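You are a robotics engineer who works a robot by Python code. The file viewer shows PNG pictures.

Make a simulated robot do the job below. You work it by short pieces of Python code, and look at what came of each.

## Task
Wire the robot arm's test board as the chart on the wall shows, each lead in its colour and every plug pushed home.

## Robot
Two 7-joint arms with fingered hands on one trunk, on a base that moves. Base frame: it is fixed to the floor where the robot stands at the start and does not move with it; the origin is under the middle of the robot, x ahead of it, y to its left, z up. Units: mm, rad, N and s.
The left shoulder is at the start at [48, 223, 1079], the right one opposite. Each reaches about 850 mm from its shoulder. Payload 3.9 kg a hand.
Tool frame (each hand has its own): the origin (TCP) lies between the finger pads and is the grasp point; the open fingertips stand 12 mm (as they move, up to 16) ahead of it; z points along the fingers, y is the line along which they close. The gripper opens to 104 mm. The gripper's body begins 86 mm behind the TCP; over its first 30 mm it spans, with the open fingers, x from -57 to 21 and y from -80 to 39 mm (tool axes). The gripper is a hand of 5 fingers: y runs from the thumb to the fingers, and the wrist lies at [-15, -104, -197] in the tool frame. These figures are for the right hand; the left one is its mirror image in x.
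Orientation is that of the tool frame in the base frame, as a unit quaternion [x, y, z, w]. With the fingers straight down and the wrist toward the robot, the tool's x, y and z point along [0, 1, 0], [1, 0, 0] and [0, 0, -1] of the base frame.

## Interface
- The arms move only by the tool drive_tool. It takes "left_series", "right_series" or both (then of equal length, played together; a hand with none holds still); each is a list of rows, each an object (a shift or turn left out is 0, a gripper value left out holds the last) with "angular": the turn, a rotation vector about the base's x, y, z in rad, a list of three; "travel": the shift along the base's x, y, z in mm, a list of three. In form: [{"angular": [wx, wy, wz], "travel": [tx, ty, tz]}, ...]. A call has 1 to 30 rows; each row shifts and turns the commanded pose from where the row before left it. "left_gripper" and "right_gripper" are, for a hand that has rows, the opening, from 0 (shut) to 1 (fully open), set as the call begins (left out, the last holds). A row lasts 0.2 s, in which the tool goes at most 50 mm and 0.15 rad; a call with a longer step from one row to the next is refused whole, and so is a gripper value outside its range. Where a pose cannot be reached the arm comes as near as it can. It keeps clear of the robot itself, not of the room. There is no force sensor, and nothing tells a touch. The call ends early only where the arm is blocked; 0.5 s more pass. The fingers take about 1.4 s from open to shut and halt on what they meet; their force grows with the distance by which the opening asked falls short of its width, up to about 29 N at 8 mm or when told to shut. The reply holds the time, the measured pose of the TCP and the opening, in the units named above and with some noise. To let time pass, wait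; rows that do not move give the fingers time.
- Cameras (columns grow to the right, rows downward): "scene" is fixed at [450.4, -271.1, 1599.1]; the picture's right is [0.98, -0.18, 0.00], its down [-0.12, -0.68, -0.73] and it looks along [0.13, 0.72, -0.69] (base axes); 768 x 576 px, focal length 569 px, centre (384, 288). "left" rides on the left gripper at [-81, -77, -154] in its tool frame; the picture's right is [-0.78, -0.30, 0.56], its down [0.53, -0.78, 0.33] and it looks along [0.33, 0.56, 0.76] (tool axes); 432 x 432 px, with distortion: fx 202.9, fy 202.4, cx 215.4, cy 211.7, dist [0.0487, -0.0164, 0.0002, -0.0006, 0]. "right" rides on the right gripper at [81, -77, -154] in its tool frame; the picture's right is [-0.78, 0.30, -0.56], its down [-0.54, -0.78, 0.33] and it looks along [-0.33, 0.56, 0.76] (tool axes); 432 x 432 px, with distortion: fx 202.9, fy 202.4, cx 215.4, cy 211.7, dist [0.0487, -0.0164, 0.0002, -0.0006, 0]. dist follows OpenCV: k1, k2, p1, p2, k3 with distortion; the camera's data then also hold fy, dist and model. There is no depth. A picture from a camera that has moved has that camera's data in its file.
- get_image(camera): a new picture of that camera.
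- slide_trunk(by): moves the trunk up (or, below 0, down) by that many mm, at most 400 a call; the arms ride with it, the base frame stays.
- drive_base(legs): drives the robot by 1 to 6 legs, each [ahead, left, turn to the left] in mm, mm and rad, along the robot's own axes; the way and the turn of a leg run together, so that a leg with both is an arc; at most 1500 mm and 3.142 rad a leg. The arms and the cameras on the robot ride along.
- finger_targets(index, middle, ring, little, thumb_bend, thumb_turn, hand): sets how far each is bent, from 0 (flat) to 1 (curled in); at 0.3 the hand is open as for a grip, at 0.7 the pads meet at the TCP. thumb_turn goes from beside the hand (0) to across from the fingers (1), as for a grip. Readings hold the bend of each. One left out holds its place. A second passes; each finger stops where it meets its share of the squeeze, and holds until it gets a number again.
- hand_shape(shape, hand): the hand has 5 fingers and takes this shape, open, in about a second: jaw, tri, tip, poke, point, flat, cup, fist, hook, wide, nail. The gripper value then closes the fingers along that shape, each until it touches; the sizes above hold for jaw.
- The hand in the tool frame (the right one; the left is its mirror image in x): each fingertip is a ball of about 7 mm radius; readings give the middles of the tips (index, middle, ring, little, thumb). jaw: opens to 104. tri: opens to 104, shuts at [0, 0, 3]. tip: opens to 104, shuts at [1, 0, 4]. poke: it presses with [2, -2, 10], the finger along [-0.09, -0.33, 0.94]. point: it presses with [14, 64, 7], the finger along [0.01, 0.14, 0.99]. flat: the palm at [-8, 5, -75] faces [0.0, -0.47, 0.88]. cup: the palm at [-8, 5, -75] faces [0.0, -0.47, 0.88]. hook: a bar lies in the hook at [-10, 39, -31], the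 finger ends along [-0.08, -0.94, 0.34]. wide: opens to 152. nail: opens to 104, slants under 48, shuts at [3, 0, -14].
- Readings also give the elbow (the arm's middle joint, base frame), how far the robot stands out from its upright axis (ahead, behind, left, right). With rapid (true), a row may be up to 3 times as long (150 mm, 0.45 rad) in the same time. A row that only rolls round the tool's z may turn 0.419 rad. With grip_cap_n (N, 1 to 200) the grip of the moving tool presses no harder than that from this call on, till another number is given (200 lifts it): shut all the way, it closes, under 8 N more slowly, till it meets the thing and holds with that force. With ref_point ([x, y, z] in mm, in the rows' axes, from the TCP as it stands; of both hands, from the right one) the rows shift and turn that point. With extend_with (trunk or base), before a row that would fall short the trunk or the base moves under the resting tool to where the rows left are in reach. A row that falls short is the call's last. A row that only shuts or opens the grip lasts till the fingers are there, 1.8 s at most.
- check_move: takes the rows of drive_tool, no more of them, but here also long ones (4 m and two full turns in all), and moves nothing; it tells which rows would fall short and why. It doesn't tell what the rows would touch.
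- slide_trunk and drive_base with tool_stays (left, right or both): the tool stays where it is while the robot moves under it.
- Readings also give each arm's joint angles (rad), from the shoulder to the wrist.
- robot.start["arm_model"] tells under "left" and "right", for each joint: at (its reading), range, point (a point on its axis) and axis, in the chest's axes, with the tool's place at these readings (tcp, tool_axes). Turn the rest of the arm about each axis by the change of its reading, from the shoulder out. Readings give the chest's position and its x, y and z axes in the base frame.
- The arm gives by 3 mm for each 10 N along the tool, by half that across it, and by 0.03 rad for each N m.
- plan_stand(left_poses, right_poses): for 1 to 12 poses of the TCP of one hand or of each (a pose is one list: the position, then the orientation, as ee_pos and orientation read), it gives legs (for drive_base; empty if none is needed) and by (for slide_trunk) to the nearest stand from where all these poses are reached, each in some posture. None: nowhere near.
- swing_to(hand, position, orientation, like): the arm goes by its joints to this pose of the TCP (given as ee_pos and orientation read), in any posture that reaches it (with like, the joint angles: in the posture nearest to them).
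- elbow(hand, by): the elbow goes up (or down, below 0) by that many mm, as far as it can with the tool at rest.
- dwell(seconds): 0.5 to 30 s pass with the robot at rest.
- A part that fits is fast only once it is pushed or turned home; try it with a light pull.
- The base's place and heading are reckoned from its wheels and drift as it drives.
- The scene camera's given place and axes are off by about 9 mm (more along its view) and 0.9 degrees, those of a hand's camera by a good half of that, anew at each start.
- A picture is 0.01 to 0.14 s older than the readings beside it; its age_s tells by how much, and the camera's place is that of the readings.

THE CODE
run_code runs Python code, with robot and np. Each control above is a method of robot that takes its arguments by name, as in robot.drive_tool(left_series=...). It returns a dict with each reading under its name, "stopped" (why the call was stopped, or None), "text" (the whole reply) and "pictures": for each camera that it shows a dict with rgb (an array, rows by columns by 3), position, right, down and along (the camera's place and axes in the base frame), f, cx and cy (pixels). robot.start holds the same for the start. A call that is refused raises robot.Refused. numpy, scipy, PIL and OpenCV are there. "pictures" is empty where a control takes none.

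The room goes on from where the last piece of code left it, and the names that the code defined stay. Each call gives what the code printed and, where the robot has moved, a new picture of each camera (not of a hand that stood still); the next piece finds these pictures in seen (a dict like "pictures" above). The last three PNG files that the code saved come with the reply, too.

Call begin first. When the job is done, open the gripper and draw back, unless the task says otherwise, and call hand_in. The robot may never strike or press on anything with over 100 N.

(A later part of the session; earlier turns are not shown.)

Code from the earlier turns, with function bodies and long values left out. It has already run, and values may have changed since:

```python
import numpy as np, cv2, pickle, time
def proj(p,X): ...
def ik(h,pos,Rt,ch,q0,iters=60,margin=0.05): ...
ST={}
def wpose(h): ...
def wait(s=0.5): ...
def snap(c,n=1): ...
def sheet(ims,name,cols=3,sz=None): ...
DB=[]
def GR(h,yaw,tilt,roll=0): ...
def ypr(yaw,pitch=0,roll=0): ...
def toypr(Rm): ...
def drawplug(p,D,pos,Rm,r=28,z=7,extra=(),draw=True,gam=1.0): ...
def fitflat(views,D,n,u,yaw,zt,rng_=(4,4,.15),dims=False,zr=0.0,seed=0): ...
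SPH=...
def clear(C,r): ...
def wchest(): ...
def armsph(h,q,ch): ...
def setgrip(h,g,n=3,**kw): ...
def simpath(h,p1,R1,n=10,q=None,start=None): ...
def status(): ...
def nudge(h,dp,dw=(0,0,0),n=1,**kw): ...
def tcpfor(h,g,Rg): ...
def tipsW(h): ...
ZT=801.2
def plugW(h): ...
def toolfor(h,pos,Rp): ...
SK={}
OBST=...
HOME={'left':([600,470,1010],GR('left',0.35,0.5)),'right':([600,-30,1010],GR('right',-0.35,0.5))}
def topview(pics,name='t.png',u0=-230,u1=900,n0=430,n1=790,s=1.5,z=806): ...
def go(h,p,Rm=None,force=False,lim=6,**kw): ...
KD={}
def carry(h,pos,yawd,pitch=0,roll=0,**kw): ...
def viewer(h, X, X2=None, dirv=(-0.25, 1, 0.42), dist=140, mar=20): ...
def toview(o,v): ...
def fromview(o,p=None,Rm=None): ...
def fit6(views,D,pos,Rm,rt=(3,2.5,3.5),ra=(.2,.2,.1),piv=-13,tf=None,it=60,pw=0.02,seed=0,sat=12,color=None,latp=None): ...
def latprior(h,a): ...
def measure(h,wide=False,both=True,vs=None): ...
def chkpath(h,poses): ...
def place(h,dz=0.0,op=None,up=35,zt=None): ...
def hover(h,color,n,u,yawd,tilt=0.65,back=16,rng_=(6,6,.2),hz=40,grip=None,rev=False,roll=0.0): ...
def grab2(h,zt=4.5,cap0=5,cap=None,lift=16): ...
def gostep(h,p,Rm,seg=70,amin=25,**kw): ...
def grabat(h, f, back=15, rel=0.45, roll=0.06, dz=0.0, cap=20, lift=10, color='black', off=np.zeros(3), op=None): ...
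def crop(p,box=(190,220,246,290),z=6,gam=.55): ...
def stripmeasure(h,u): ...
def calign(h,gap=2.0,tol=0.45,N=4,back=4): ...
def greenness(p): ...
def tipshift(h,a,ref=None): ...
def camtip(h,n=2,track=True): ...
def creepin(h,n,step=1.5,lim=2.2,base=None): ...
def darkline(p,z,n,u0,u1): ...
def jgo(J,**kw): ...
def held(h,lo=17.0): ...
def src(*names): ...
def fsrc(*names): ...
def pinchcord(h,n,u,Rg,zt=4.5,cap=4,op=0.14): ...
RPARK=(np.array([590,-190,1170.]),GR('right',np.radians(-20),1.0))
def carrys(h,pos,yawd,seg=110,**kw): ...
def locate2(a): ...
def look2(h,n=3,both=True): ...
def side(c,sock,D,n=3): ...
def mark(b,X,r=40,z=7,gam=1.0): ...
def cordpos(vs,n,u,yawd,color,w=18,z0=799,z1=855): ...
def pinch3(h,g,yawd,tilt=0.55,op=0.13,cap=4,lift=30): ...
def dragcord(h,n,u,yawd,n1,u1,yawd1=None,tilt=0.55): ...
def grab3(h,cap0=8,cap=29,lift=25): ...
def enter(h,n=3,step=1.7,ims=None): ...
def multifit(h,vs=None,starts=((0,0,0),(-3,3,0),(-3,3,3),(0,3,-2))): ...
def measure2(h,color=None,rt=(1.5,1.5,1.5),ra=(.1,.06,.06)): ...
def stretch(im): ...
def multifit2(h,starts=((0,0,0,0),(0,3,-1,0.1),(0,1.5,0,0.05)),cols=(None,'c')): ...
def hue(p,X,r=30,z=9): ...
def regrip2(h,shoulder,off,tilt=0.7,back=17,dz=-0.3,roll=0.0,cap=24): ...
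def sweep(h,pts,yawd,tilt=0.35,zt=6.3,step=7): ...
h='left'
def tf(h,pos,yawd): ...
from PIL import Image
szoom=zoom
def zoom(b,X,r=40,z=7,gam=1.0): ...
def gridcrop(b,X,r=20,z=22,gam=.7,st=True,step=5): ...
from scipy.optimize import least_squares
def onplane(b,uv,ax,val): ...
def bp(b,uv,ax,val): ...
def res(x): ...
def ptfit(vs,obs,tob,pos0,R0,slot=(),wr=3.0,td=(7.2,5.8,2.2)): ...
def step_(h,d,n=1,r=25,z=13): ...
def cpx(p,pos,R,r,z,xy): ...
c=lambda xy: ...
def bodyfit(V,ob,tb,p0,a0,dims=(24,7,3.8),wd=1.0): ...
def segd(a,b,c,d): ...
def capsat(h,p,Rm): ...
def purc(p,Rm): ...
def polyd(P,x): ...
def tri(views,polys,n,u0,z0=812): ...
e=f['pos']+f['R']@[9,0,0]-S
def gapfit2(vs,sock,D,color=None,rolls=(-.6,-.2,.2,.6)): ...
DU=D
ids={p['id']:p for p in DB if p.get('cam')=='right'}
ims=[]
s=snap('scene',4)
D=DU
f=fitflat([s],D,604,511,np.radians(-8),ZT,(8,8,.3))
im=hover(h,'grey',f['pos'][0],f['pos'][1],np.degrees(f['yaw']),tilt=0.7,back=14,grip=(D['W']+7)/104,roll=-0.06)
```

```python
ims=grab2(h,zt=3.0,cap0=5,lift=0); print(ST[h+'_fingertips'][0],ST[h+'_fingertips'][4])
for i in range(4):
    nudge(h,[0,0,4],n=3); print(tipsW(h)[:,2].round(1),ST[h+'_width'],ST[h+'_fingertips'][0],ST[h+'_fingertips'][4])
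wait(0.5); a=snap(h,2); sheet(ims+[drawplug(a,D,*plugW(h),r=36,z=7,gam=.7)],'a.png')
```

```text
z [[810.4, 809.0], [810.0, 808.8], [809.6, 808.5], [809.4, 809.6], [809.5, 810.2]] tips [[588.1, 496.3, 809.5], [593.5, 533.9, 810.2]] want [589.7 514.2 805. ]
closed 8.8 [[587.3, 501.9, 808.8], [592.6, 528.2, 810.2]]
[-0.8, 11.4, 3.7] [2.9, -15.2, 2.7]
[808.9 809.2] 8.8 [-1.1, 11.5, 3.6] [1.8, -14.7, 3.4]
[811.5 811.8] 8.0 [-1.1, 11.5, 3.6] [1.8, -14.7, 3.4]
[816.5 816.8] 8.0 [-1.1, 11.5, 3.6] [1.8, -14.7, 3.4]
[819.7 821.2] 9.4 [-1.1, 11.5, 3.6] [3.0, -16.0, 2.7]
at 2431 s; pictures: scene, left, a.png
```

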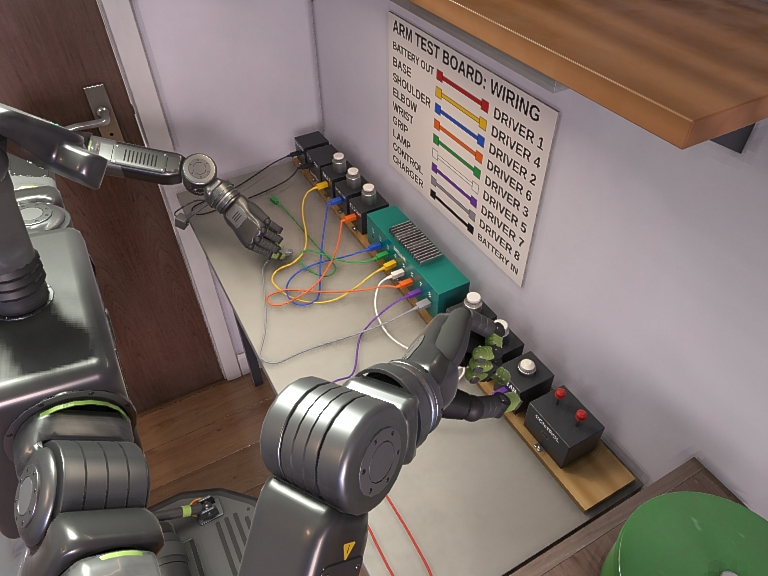

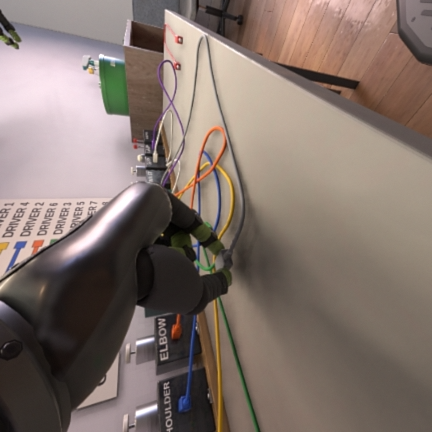

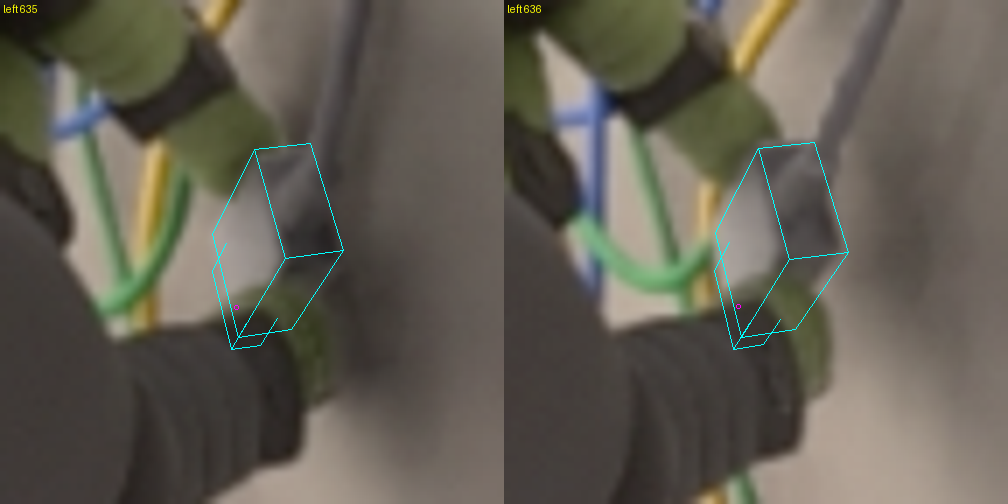

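```python
nudge(h,[0,0,14],n=3)
W_=[((540,495,870),-10),((520,380,900),-15),((600,260,910),-30),((660,120,910),-48),((650,-20,890),-62),((630,-85,850),-72),((630,-85,806),-72)]
pth=[tf(h,p,y) for p,y in W_]; print(chkpath(h,pth))
q=None; st=wpose(h)
for p,R in pth:
    s_=simpath(h,p,R,q=q,start=st); q=s_['q']; st=(p,R); print({k:v for k,v in s_.items() if k!='q'},np.round(q,2))
for p,y in W_[:2]: carry(h,np.array(p,float),y,step=14); print(held(h,15))
wait(0.5); szoom((200,200,460,400),4,name='a.png')
```

```text
every row is in reach
{'hand': 40, 'tips': 29, 'arm': 48, 'pair': 623, 'err': 0.0} [ 1.6   1.8  -1.66  2.21  2.32 -0.74 -2.01]
{'hand': 79, 'tips': 68, 'arm': 49, 'pair': 512, 'err': 0.0} [ 1.59  1.63 -1.54  2.47  1.96 -0.61 -1.46]
{'hand': 107, 'tips': 96, 'arm': 48, 'pair': 402, 'err': 0.0} [ 1.62  1.05 -1.5   2.14  1.97 -0.69 -1.44]
{'hand': 115, 'tips': 105, 'arm': 109, 'pair': 296, 'err': 0.0} [ 1.59  0.51 -1.43  1.61  2.15 -0.91 -1.76]
{'hand': 96, 'tips': 85, 'arm': 154, 'pair': 218, 'err': 0.0} [ 1.56  0.06 -1.42  1.17  2.2  -1.07 -1.99]
{'hand': 56, 'tips': 45, 'arm': 125, 'pair': 218, 'err': 0.001} [ 1.5  -0.22 -1.42  0.79  2.23 -1.23 -2.24]
{'hand': 12, 'tips': 1, 'arm': 110, 'pair': 224, 'err': 0.0} [ 1.43 -0.24 -1.44  0.72  2.21 -1.22 -2.32]
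([-1.1, 11.5, 3.6], [3.0, -16.0, 2.7])
([-1.1, 11.5, 3.6], [3.0, -16.0, 2.7])
at 2437 s; pictures: scene, left, a.png
```

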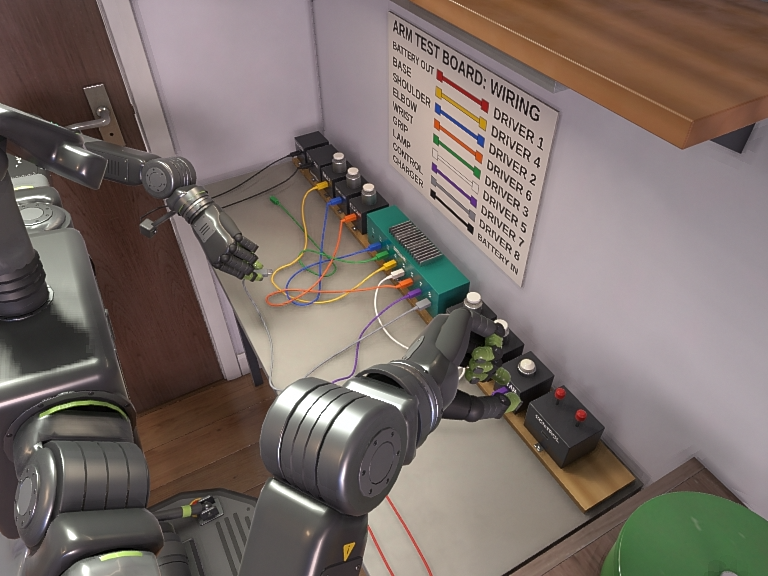

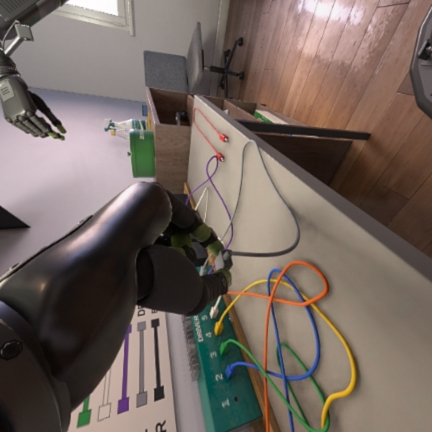

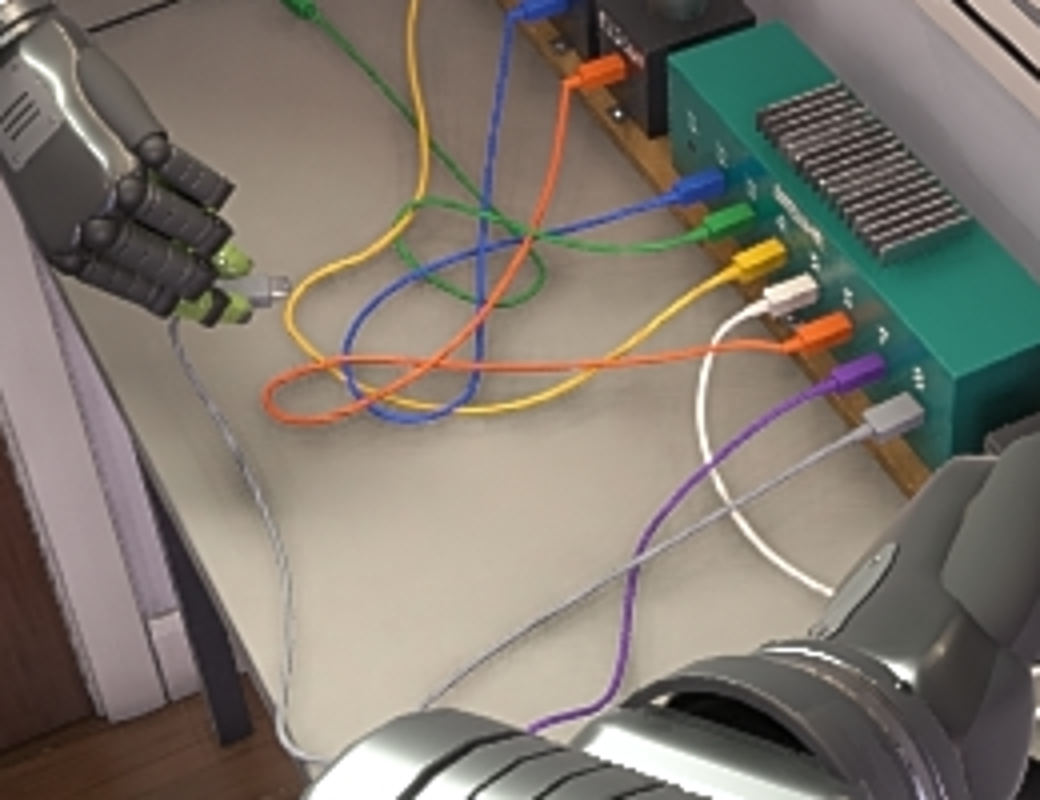

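```python
for p,y in W_[2:4]: carry(h,np.array(p,float),y,step=14); print(held(h,15))
wait(0.5); a1=snap(h,1)
for p,y in W_[4:6]: carry(h,np.array(p,float),y,step=14); print(held(h,15))
wait(0.5); a=snap(h,2); b=snap('right',2); sheet([Image.fromarray(a1['rgb'].astype(np.uint8)),drawplug(a,D,*plugW(h),r=36,z=7,gam=.7)],'a.png'); status()
```

```text
([-1.1, 11.5, 3.6], [3.0, -16.0, 2.7])
([-1.1, 11.5, 3.6], [3.0, -16.0, 2.7])
([-1.1, 11.5, 3.6], [3.0, -16.0, 2.7])
([-1.1, 11.5, 3.6], [3.0, -16.0, 2.7])
left [624.3 -69.8 855.5] q [ 1.5  -0.21 -1.4   0.8   2.21 -1.24 -2.23] elb [ 518.  324. 1014.] w 9.4 clr hand 57 arm 123
right [ 590.3 -189.  1170.4] q [ 2.57  1.57 -1.6   2.1   1.74 -1.18 -0.92] elb [ 223. -363. 1088.] w 15.2 clr hand 125 arm 294
at 2449 s; pictures: scene, left, a.png
```

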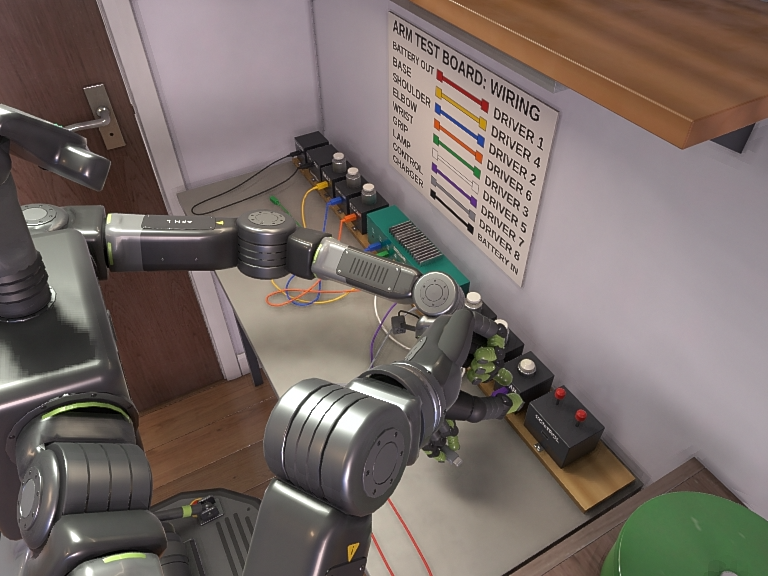

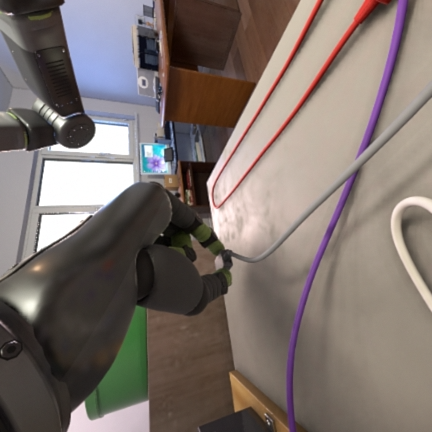

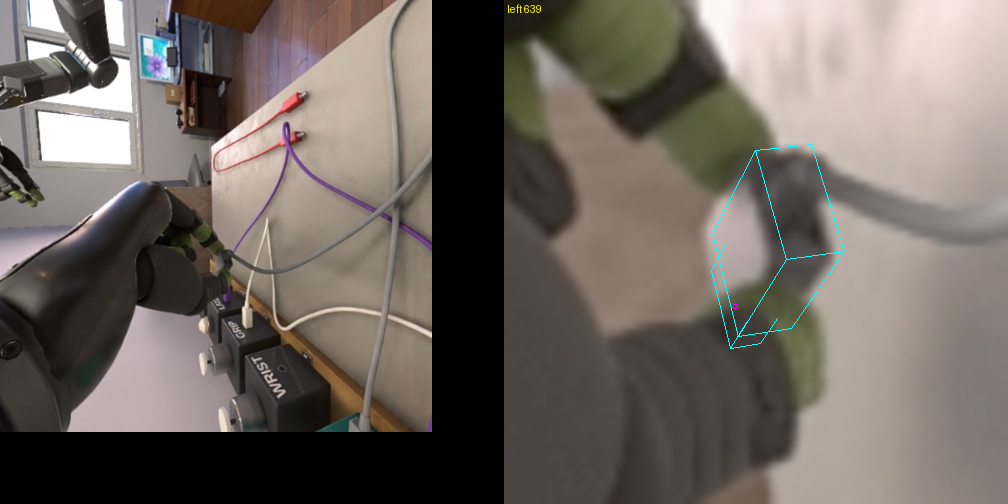

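```python
carry(h,np.array([630,-85,820.]),-72,step=10,lim=0)
place(h,dz=2.0,up=40)
gostep(h,tf(h,(630,60,950),-55)[0],tf(h,(630,60,950),-55)[1]); gostep(h,np.array([620,330,1010.]),HOME['left'][1])
gostep('right',*HOME['right']); wait(0.6)
s=snap('scene',3); b=snap('right',2); status()
topview([b],'t.png',-225,300,430,800,2.2,ZT+4)
```

```text
down [[611.7, -75.2, 809.5], [638.8, -69.2, 811.3]] [629.2 -85.7 805.9]
left clear [76, 110, 146]
left clear [154, 163, 162, 165, 159, 151]
right clear [145, 168, 184, 181]
left [ 619.9  330.5 1009.1] q [ 2.27  0.98 -1.82  2.19  1.49 -0.91 -0.06] elb [ 371.  674. 1179.] w 24.3 clr hand 163 arm 153
right [ 598.4  -29.4 1010. ] q [ 2.26  1.25 -1.77  2.26  1.6  -0.98 -0.3 ] elb [ 313. -342. 1136.] w 15.2 clr hand 181 arm 235
at 2469 s; pictures: scene, right, left, t.png
```

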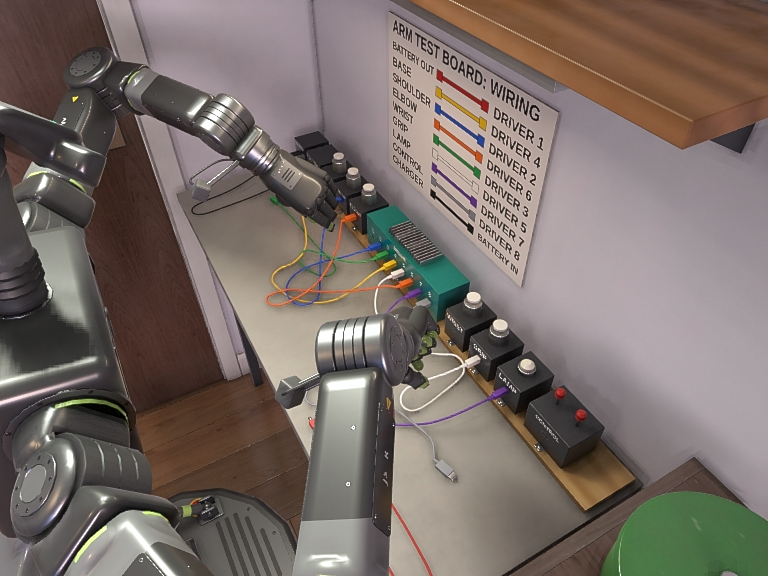

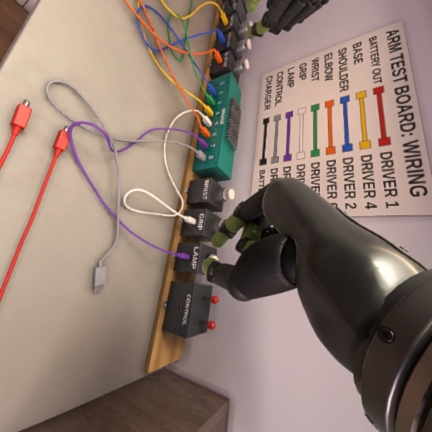

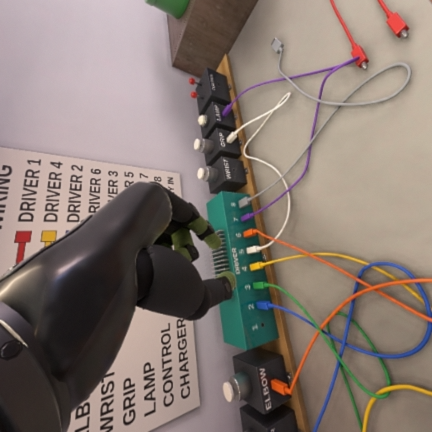

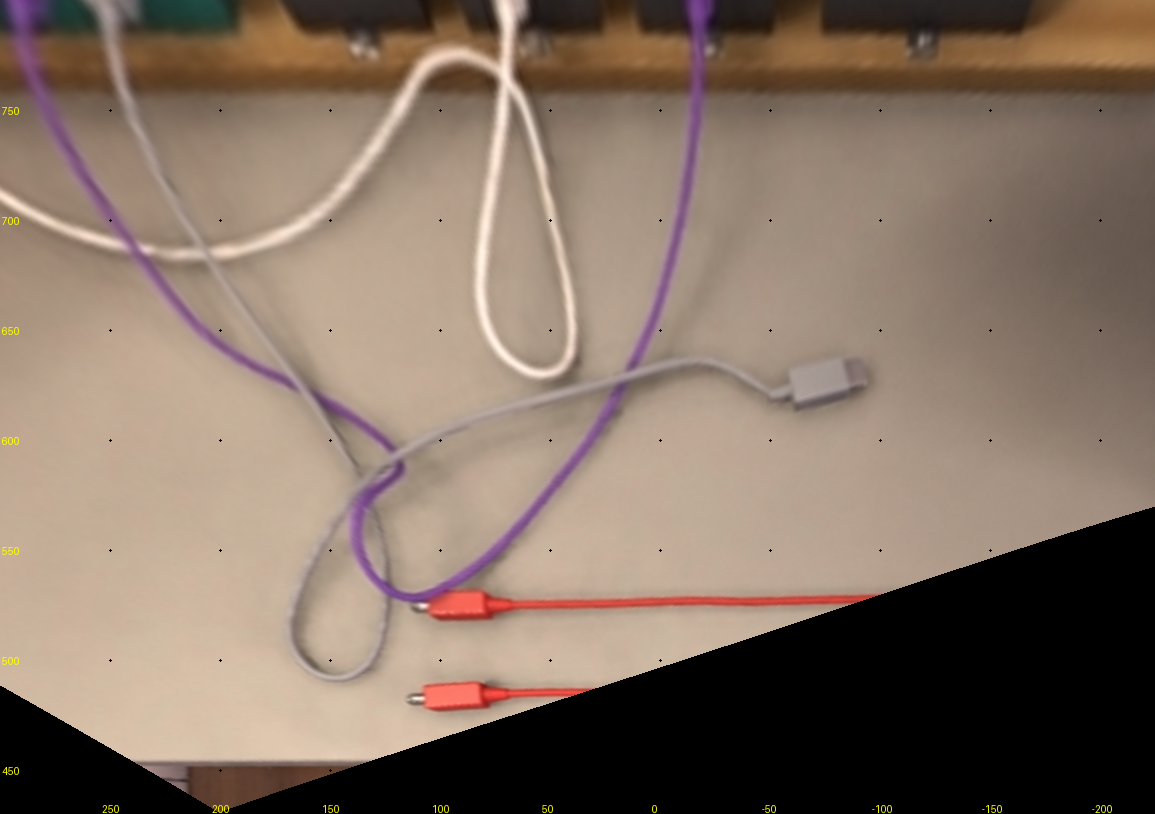

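```python
h='right'
f=fitflat([b],D,628,-85,np.radians(-80),ZT,(6,6,.25)); print(f['pos'].round(1),np.degrees(f['yaw']),f['score'])
Rg=GR(h,f['yaw'],0.65,0.06); g=f['pos']+f['R']@[-14,0,0]
print(chkpath(h,[(tcpfor(h,g+[0,0,120],Rg),Rg),(tcpfor(h,g+[0,0,5],Rg),Rg)]))
gostep(h,tcpfor(h,g+[0,0,120],Rg),Rg)
im=hover(h,'grey',f['pos'][0],f['pos'][1],np.degrees(f['yaw']),tilt=0.65,back=14,grip=(D['W']+8)/104,roll=0.06); im.save('a.png'); status()
```

```text
[627.7 -83.8 805. ] -77.91259646725022 0.2515192205151811
every row is in reach
right clear [183, 165, 149, 133, 117]
seen [625.2 -80.6 805. ] -74.2 score 0.21
left [ 619.9  330.3 1008. ] q [ 2.26  0.99 -1.8   2.2   1.49 -0.92 -0.06] elb [ 374.  674. 1178.] w 24.3 clr hand 162 arm 151
right [622.9 -67.  850.5] q [ 1.93  0.83 -2.09  2.3   0.58 -1.6   1.2 ] elb [ 438. -265. 1122.] w 23.7 clr hand 53 arm 154
at 2476 s; pictures: scene, right, a.png
```

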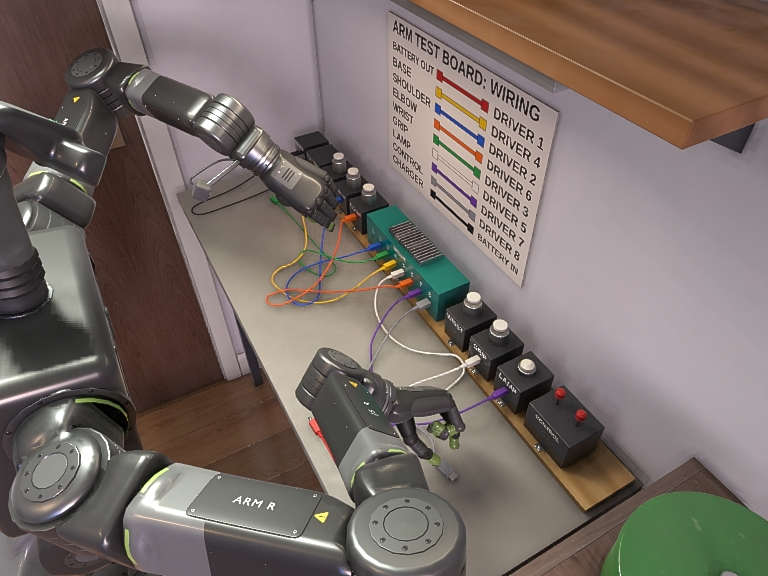

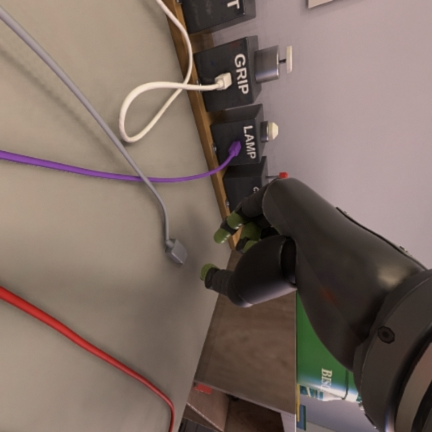

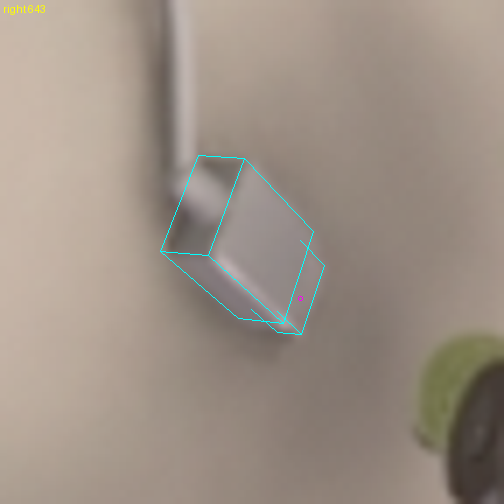

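```python
KD[h]['back']=13
ims=grab2(h,zt=3.0,cap0=5,lift=0); print(ST[h+'_fingertips'][0],ST[h+'_fingertips'][4])
for i in range(4):
    nudge(h,[0,0,4],n=3); print(tipsW(h)[:,2].round(1),ST[h+'_width'],ST[h+'_fingertips'][0],ST[h+'_fingertips'][4])
wait(0.5); a=snap(h,2); sheet(ims+[drawplug(a,D,*plugW(h),r=36,z=7,gam=.7)],'a.png')
```

```text
z [[810.6, 809.2], [810.1, 808.7], [811.0, 810.1], [808.8, 808.8], [808.6, 808.6]] tips [[639.5, -61.2, 808.6], [604.3, -72.3, 808.6]] want [621.7 -68.1 805. ]
closed 12.3 [[635.1, -62.7, 806.5], [609.7, -72.1, 808.1]]
[1.6, 11.8, 4.0] [-2.0, -15.0, 2.6]
[808.  809.6] 12.7 [1.6, 11.8, 4.0] [-2.5, -15.5, 3.1]
[812.2 813.8] 10.9 [1.6, 11.8, 4.0] [-2.5, -15.5, 3.1]
[815.6 817.2] 10.9 [1.6, 11.8, 4.0] [-2.5, -15.5, 3.1]
[819.4 821.1] 10.9 [1.6, 11.8, 4.0] [-2.5, -15.5, 3.1]
at 2488 s; pictures: scene, right, a.png
```

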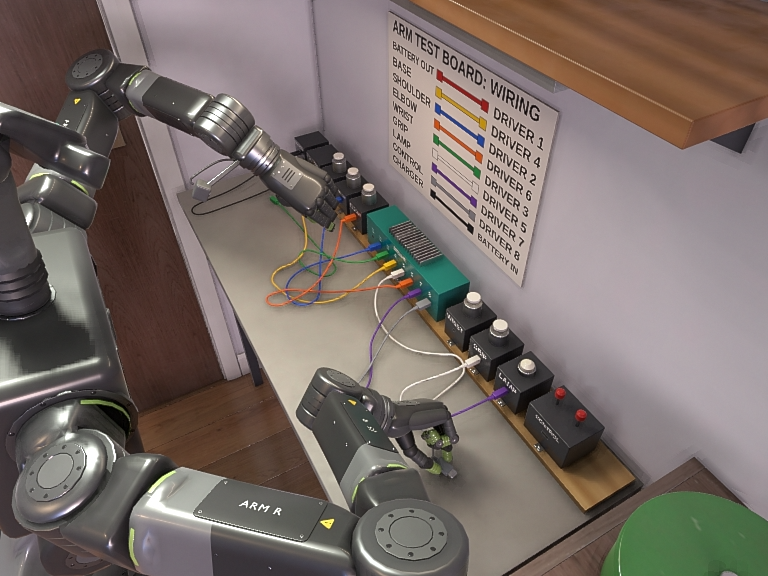

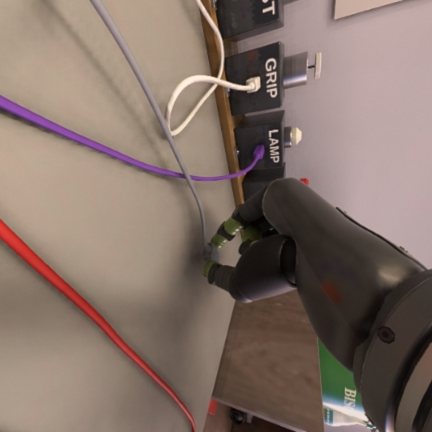

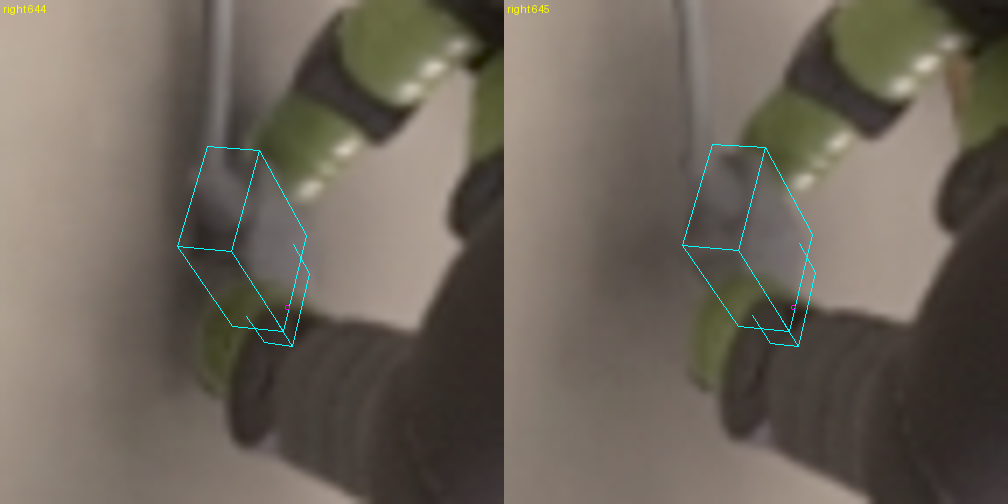

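```python
nudge(h,[0,0,20],n=3)
W_=[((650,-90,850),-45),((700,-95,845),-15),((736,-95,830),0)]
print(chkpath(h,[tf(h,p,y) for p,y in W_]))
for p,y in W_: carry(h,np.array(p,float),y,step=10,astep=.07,lim=3); print(held(h,15))
S=SK['control']; KD[h]['sock']='control'; KD[h]['color']=None
status()
v=viewer(h,np.array([748,-95,820.]),S+[-5,0,0],dirv=(-0.3,1,0.6))
```

```text
every row is in reach
([1.6, 11.8, 4.0], [-2.5, -15.5, 3.1])
([1.6, 11.8, 4.0], [-2.5, -15.5, 3.1])
([1.6, 11.8, 4.0], [-2.5, -15.5, 3.1])
left [ 619.2  330.2 1009.4] q [ 2.27  0.99 -1.8   2.2   1.5  -0.93 -0.07] elb [ 370.  672. 1177.] w 24.3 clr hand 163 arm 151
right [720.4 -94.4 835.6] q [ 1.78  1.19 -1.91  1.7   2.3  -0.52 -1.78] elb [ 346. -336. 1080.] w 10.9 clr hand 24 arm 51
{'p': array([839.608, -54.925, 966.293]), 'dir': array([-0.21,  0.84,  0.51]), 'dist': 198, 'ytr': array([-0.39,  1.34, -0.04]), 'uv': (84, 60), 'cost': np.float64(6.1)}
at 2494 s; pictures: scene, right
```

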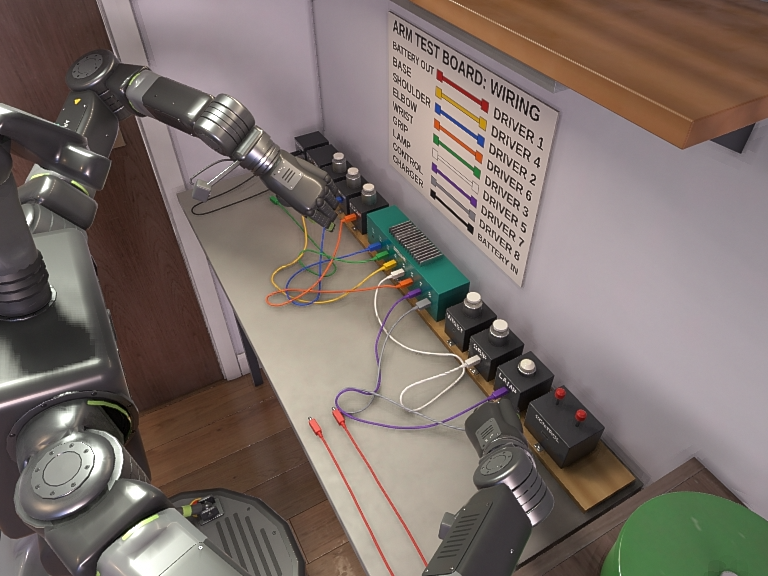

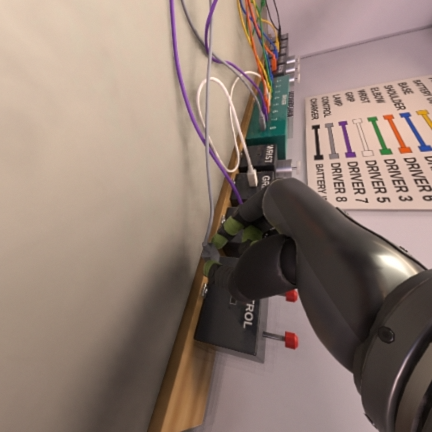

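```python
fsrc('clear')
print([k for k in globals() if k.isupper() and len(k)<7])
b=snap('right',2); s=snap('scene',2)
def tri2(views,uvs,X0):
    return least_squares(lambda X:np.concatenate([proj(v,X)-uv for v,uv in zip(views,uvs)]),X0).x.round(1)
print(tri2([b,s],[(297,296),(560,390)],[810,-100,910]),tri2([b,s],[(298,341),(581,413)],[810,-135,910]))
```

```text
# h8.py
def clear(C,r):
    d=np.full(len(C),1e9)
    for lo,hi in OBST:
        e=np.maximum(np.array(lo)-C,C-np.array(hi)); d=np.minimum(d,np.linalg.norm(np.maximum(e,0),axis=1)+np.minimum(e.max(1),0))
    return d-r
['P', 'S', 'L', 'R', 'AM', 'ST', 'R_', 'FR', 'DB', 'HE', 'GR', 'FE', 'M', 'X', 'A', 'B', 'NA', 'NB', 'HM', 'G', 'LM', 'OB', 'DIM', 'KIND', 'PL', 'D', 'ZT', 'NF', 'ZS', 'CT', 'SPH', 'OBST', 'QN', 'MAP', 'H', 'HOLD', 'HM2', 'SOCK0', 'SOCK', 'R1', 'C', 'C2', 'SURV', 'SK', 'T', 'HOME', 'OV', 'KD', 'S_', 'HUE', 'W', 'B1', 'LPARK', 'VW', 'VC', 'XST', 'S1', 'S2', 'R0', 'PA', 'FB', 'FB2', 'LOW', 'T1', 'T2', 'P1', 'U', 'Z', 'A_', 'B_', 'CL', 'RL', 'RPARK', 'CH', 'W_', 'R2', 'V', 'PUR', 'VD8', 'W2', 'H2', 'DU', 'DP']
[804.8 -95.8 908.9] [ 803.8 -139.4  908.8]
at 2494 s; pictures: none, as the robot has not moved
```

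```python
for lo,hi in OBST:
    if lo[1]<0 and hi[1]>-160 and hi[2]>850: print(lo,hi)
gostep('left',np.array([660,200,1020.]),HOME['left'][1])
toview('left',v)
ims=measure(h,wide=True); sheet(ims,'a.png'); status()
```

```text
[770, -162, 800] [870, 863, 875]
[785, -145, 800] [815, 145, 917]
[875, -900, 0] [1000, 1200, 2400]
[670, -600, 1340] [880, 930, 1480]
left clear [143, 129]
right loc (8, 0.57, 0.05); left loc (4, 0.24, 0.07); tip [745.6 -96.3 829.4] ypr [ 0.7  0.7 -3.6] score 0.3 moved [ 1.1  0.6 -2.4] tilt 0.66 pinch in plug [-14.8  -0.7   4.1]
left [839.7 -57.7 964.9] q [ 1.71 -0.1  -1.78  0.93  0.43  0.04 -0.12] elb [ 529.  359. 1071.] w 24.3 clr hand 39 arm 137
right [719.8 -95.6 836.5] q [ 1.78  1.19 -1.91  1.7   2.29 -0.52 -1.78] elb [ 347. -334. 1080.] w 10.9 clr hand 21 arm 49
at 2500 s; pictures: scene, left, a.png
```

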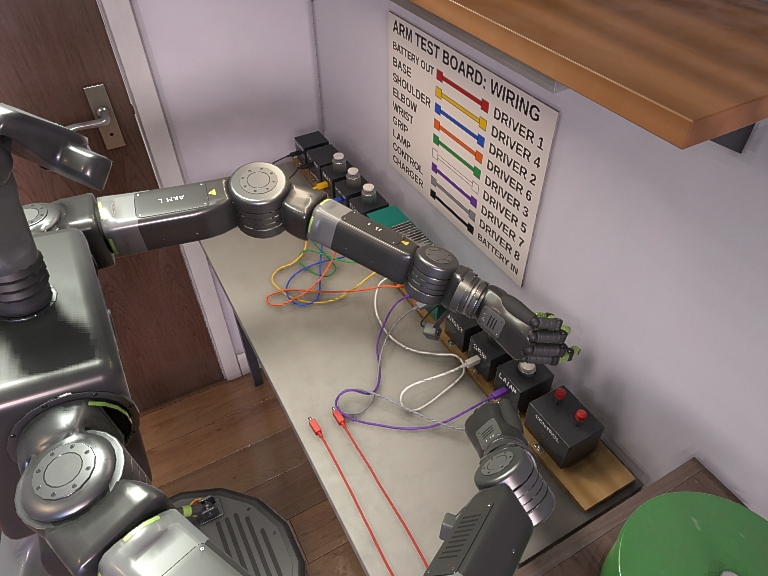

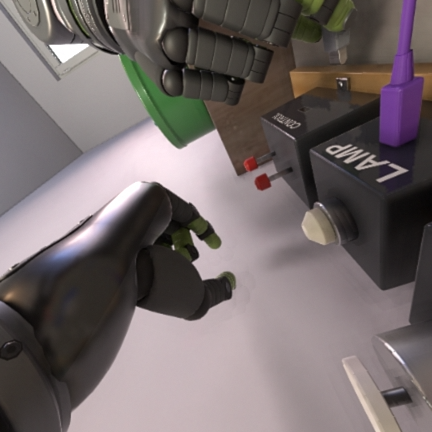

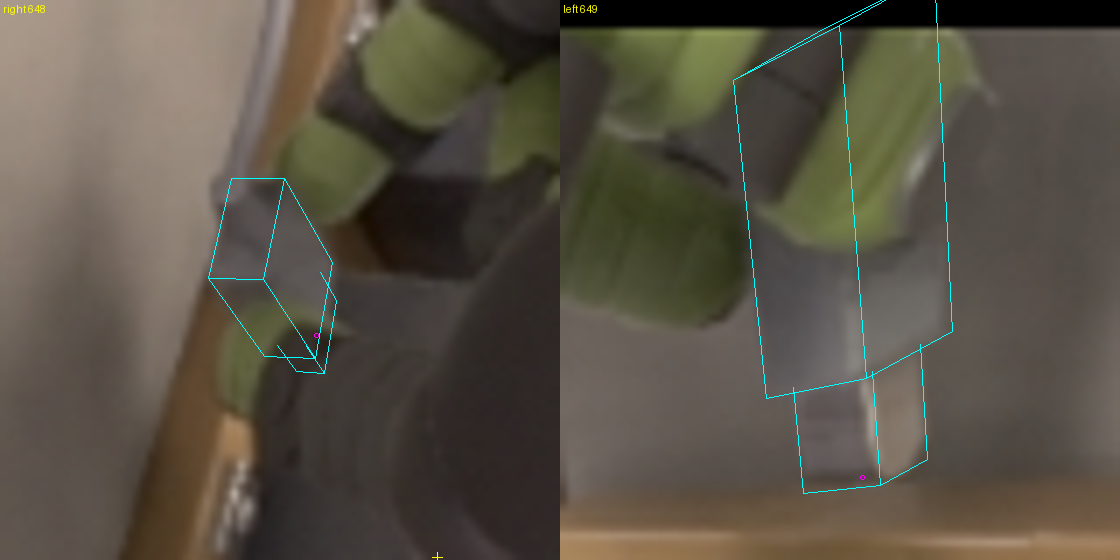

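```python
Rl=ypr(0,np.radians(13),0); posl=np.array([758,-93,814.3])-Rl@[4.5,0,-2.2]
p,R=toolfor(h,posl,Rl); print(posl.round(1),simpath(h,p,R))
go(h,*toolfor(h,posl+[0,0,8],Rl),step=5,astep=.05,lim=0); wait(0.5)
ims=measure(h); e=posl-plugW(h)[0]; print(e.round(1))
nudge(h,e+[0,0,0.5],n=4); wait(0.5); print((plugW(h)[0]-posl).round(1),held(h,15))
b=snap('left',2); locate2(b); ims.append(drawplug(b,D,*plugW(h),r=40,z=7,gam=.75)); sheet(ims,'a.png'); status()
```

```text
[753.1 -93.  815.4] {'hand': -11, 'tips': 8, 'arm': 22, 'pair': 45, 'err': 0.001, 'q': array([ 1.462,  1.217, -1.671,  1.703,  2.537, -0.338, -2.232])}
Traceback (most recent call last):
  File "code381", line 3, in <module>
    go(h,*toolfor(h,posl+[0,0,8],Rl),step=5,astep=.05,lim=0); wait(0.5)
    ~~^^^^^^^^^^^^^^^^^^^^^^^^^^^^^^^^^^^^^^^^^^^^^^^^^^^^^^
Halt: right path: {'hand': -8, 'tips': 15, 'arm': 26, 'pair': 44, 'err': 0.001, 'q': array([ 1.495,  1.223, -1.689,  1.713,  2.518, -0.343, -2.199])}
at 2500 s; pictures: none, as the robot has not moved
```

```python
def who(h,p,R):
    ch=wchest(); q,e=ik(h,np.array(p,float),R,ch,np.array(ST[h+'_joint angles']),margin=0.02); C,r,_,_=armsph(h,q,ch); c=clear(C,r); out=[]
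    for i in np.argsort(c)[:4]:
        ds=[]
        for lo,hi in OBST:
            e_=np.maximum(np.array(lo)-C[i],C[i]-np.array(hi)); ds.append(np.linalg.norm(np.maximum(e_,0))+min(e_.max(),0))
        out.append((int(i),C[i].round().tolist(),float(r[i]),round(float(c[i])),OBST[int(np.argmin(ds))]))
    return out
for o_ in who(h,p,R): print(o_)
print(len(SPH) if not isinstance(SPH,dict) else {k:len(v) for k,v in SPH.items()})
```

```text
(12, [597.0, -217.0, 943.0], 58.0, -11, ([570, -1000, 0], [880, -262, 930]))
(0, [737.0, -92.0, 817.0], 8.0, 8, ([450, -225, 765], [880, 877, 801.2]))
(1, [718.0, -66.0, 831.0], 12.0, 18, ([450, -225, 765], [880, 877, 801.2]))
(6, [713.0, -117.0, 835.0], 15.0, 19, ([450, -225, 765], [880, 877, 801.2]))
16
at 2500 s; pictures: none, as the robot has not moved
```

```python
Rl=ypr(np.radians(-10),np.radians(12),0); posl=np.array([758,-87,814.3])-Rl@[4.0,0,-2.2]
p,R=toolfor(h,posl,Rl); print(posl.round(1),simpath(h,p,R)); 
for o_ in who(h,p,R): print(o_)
go(h,*toolfor(h,posl+[0,0,8],Rl),step=5,astep=.05,lim=5); wait(0.5)
ims=measure(h); e=posl-plugW(h)[0]; print(e.round(1))
nudge(h,e+[0,0,0.5],n=4); wait(0.5); print((plugW(h)[0]-posl).round(1),held(h,15))
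b=snap('left',2); locate2(b); ims.append(drawplug(b,D,*plugW(h),r=40,z=7,gam=.75)); sheet(ims,'a.png'); status()
```

```text
[753.7 -86.2 815.6] {'hand': 18, 'tips': 8, 'arm': 40, 'pair': 44, 'err': 0.001, 'q': array([ 1.81 ,  1.165, -2.118,  1.826,  2.116, -0.017, -1.62 ])}
(0, [738.0, -83.0, 818.0], 8.0, 8, ([450, -225, 765], [880, 877, 801.2]))
(1, [724.0, -54.0, 832.0], 12.0, 19, ([450, -225, 765], [880, 877, 801.2]))
(6, [710.0, -103.0, 836.0], 15.0, 20, ([450, -225, 765], [880, 877, 801.2]))
(12, [581.0, -182.0, 946.0], 58.0, 24, ([570, -1000, 0], [880, -262, 930]))
right loc (23, 0.52, 0.07); left loc (4, 0.11, 0.05); tip [762.2 -88.  826.3] ypr [-9.2 11.6 -1.1] score 0.316 moved [-0.9 -0.8  0.8] tilt 0.86 pinch in plug [-14.9  -0.6   3.7]
[ 0.2  0.3 -8.8]
[-0.9  0.6  1. ] ([1.6, 11.8, 4.0], [-2.5, -15.5, 3.1])
left [839.7 -56.4 965.2] q [ 1.71 -0.1  -1.78  0.93  0.43  0.04 -0.12] elb [ 529.  359. 1071.] w 24.3 clr hand 39 arm 137
right [736.2 -81.1 819.6] q [ 1.77  1.18 -2.07  1.82  2.1  -0.03 -1.62] elb [ 349. -330. 1073.] w 10.9 clr hand 19 arm 38
at 2505 s; pictures: scene, right, a.png
```

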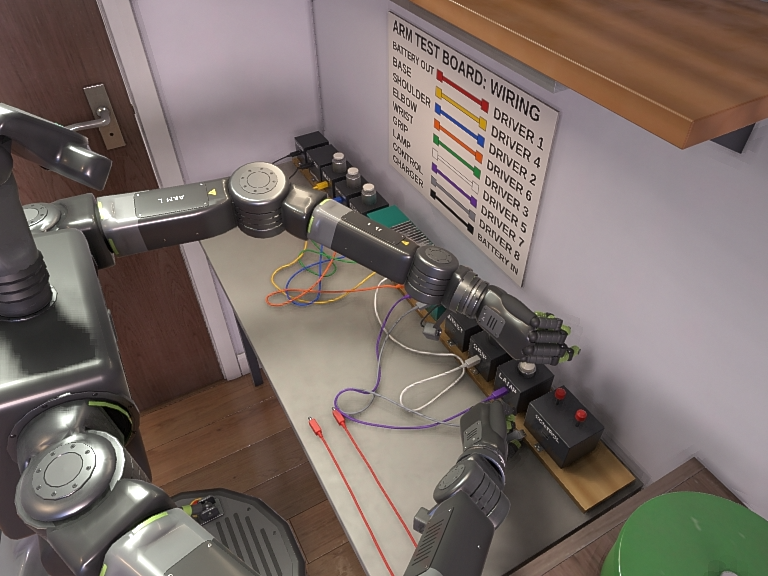

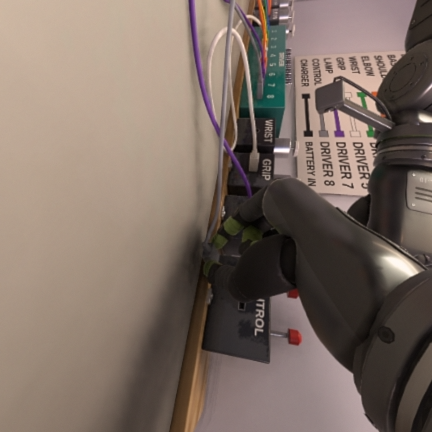

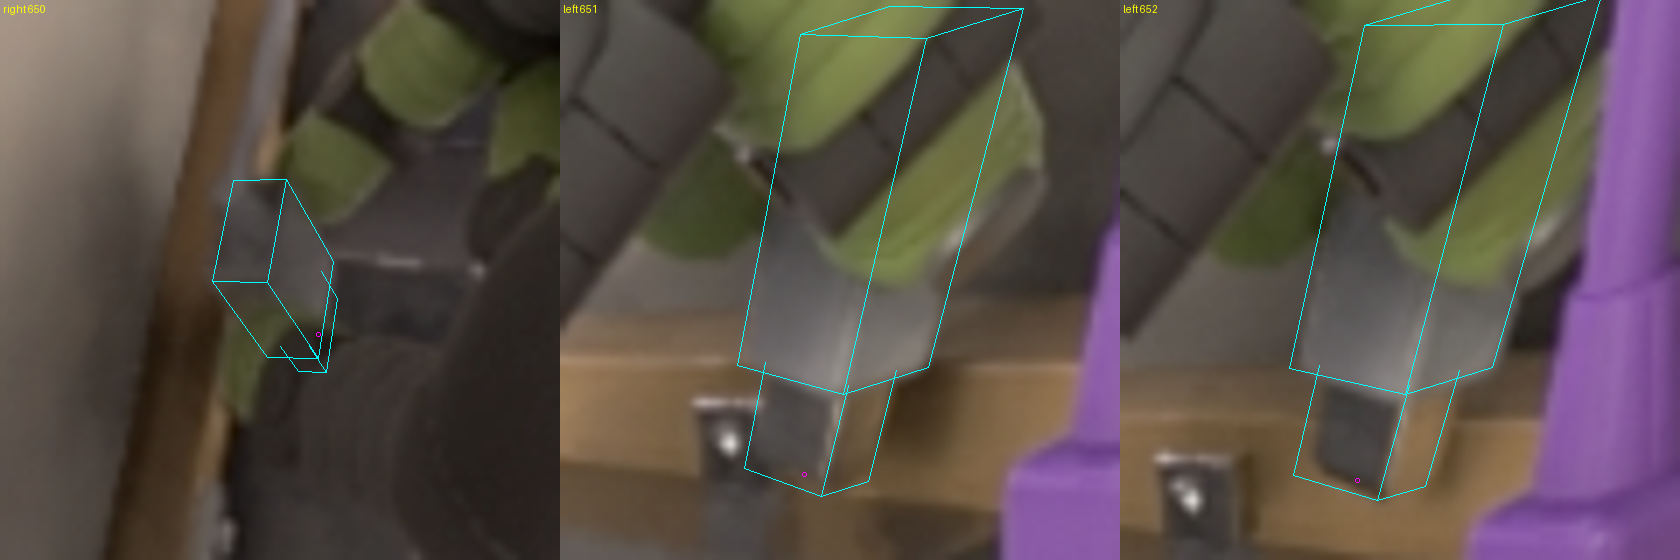

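```python
nudge(h,[1.0,0,-2.0],n=2); setgrip(h,(D['W']+6)/104,7); wait(0.5); print(tipsW(h).round(1))
vs=look2(h,n=4); off=latprior(h,vs[0])[0]-tipsW(h).mean(0); print('off',off.round(1))
f=fit6(vs,D,posl+[0,0,-1.3],ypr(np.radians(-10),np.radians(19),0),rt=(2.5,3,1.5),ra=(.15,.15,.12),piv=3,pw=0.005)
print(f['pos'].round(1),np.degrees(toypr(f['R'])).round(1),f['score']); print('tips in plug',((tipsW(h)+off-f['pos'])@f['R']).round(1))
sheet([drawplug(p,D,f['pos'],f['R'],r=40,z=10,extra=list(tipsW(h)+off),gam=.6) for p in vs],'a.png')
```

```text
[[744.1 -64.2 817.7]
 [738.1 -99.4 813.3]]
right loc (23, 0.33, 0.06); left loc (4, 0.24, 0.07); off [-2.1  0.  -0.7]
[756.  -84.7 815.2] [-7.9  8.7 -2.9] 0.172
tips in plug [[-16.2  18.2   5.3]
 [-18.  -17.3  -0.7]]
at 2509 s; pictures: scene, right, a.png
```

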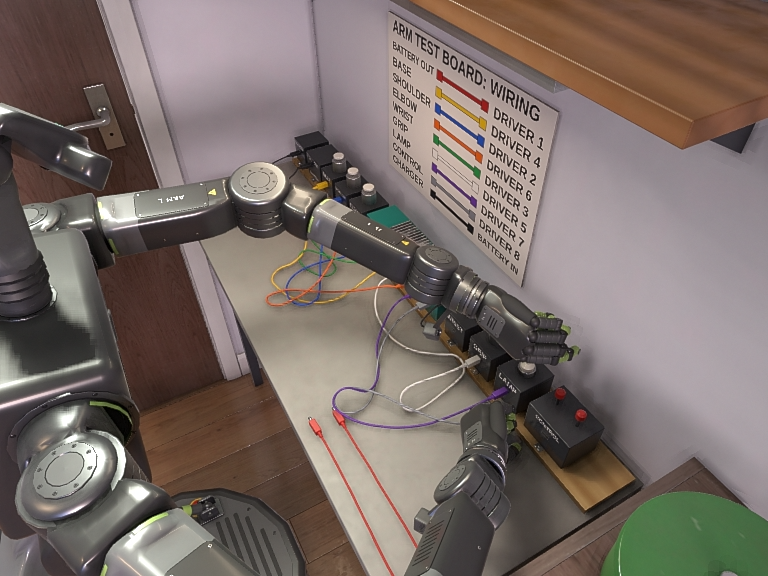

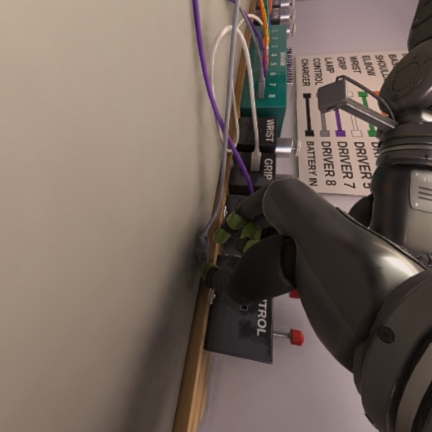

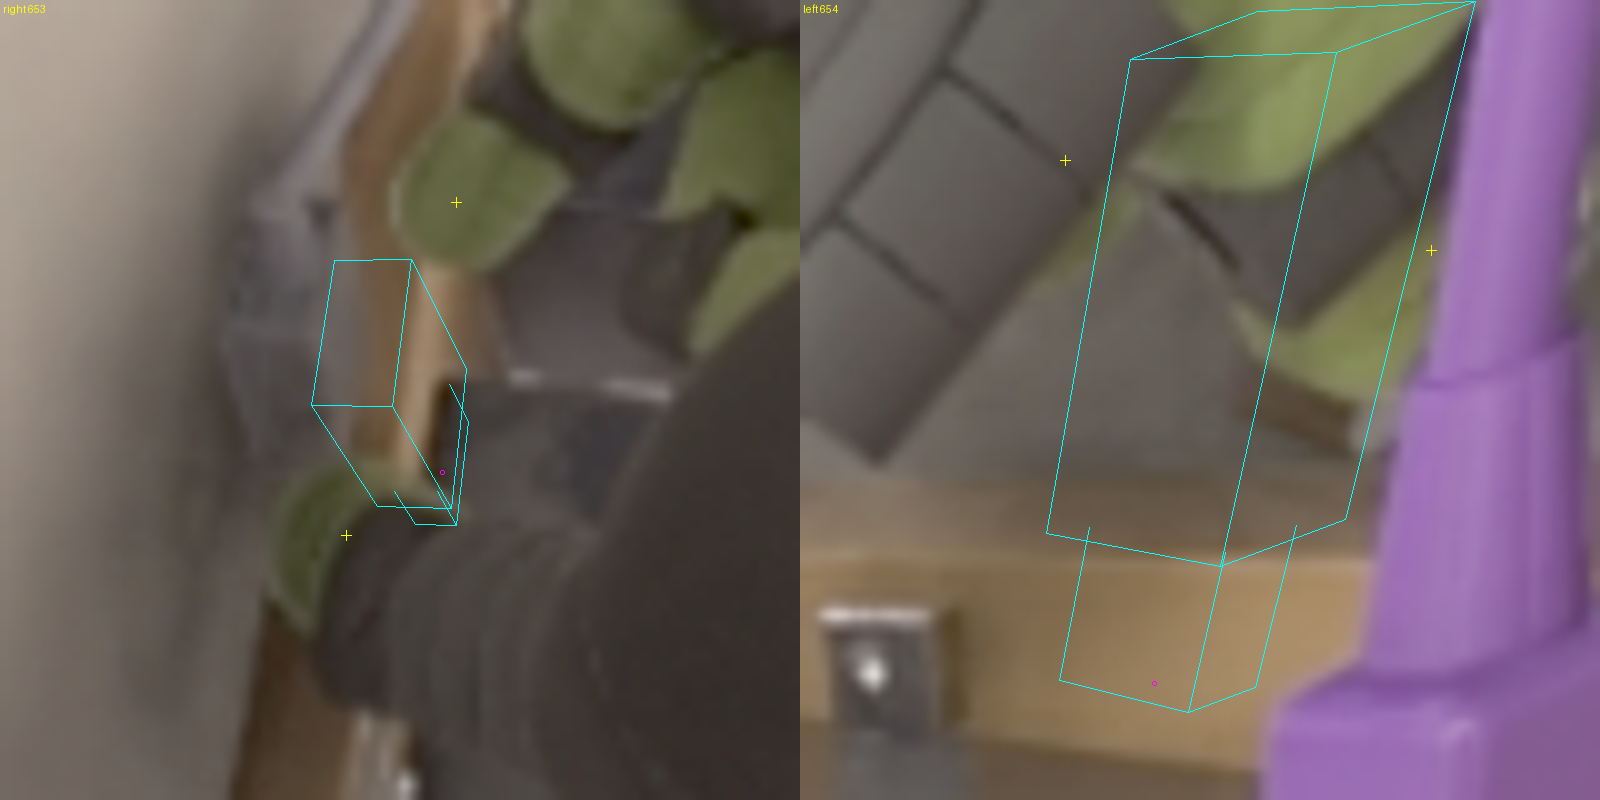

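```python
Rg=GR(h,np.radians(-15),0.65,0.05)
nudge(h,[-8,0,22],n=3)
go(h,tcpfor(h,np.array([722,-78,848.]),Rg),Rg,step=8,astep=.06); wait(0.6)
vs=look2(h,n=3); s=snap('scene',2)
f=fitflat(vs,D,744,-80,np.radians(-15),ZT,(10,10,.4)); print(f['pos'].round(1),np.degrees(f['yaw']),f['score'])
sheet([drawplug(p,D,f['pos'],f['R'],r=44,z=8,gam=.6) for p in vs],'a.png'); status()
```

```text
Traceback (most recent call last):
  File "code385", line 3, in <module>
    go(h,tcpfor(h,np.array([722,-78,848.]),Rg),Rg,step=8,astep=.06); wait(0.6)
    ~~^^^^^^^^^^^^^^^^^^^^^^^^^^^^^^^^^^^^^^^^^^^^^^^^^^^^^^^^^^^^^
Halt: right path: {'hand': 35, 'tips': 28, 'arm': 62, 'pair': 29, 'err': 0.101, 'q': array([ 2.239,  1.029, -2.546,  1.847,  2.842, -0.063, -1.989])}
at 2510 s; pictures: scene, right
```

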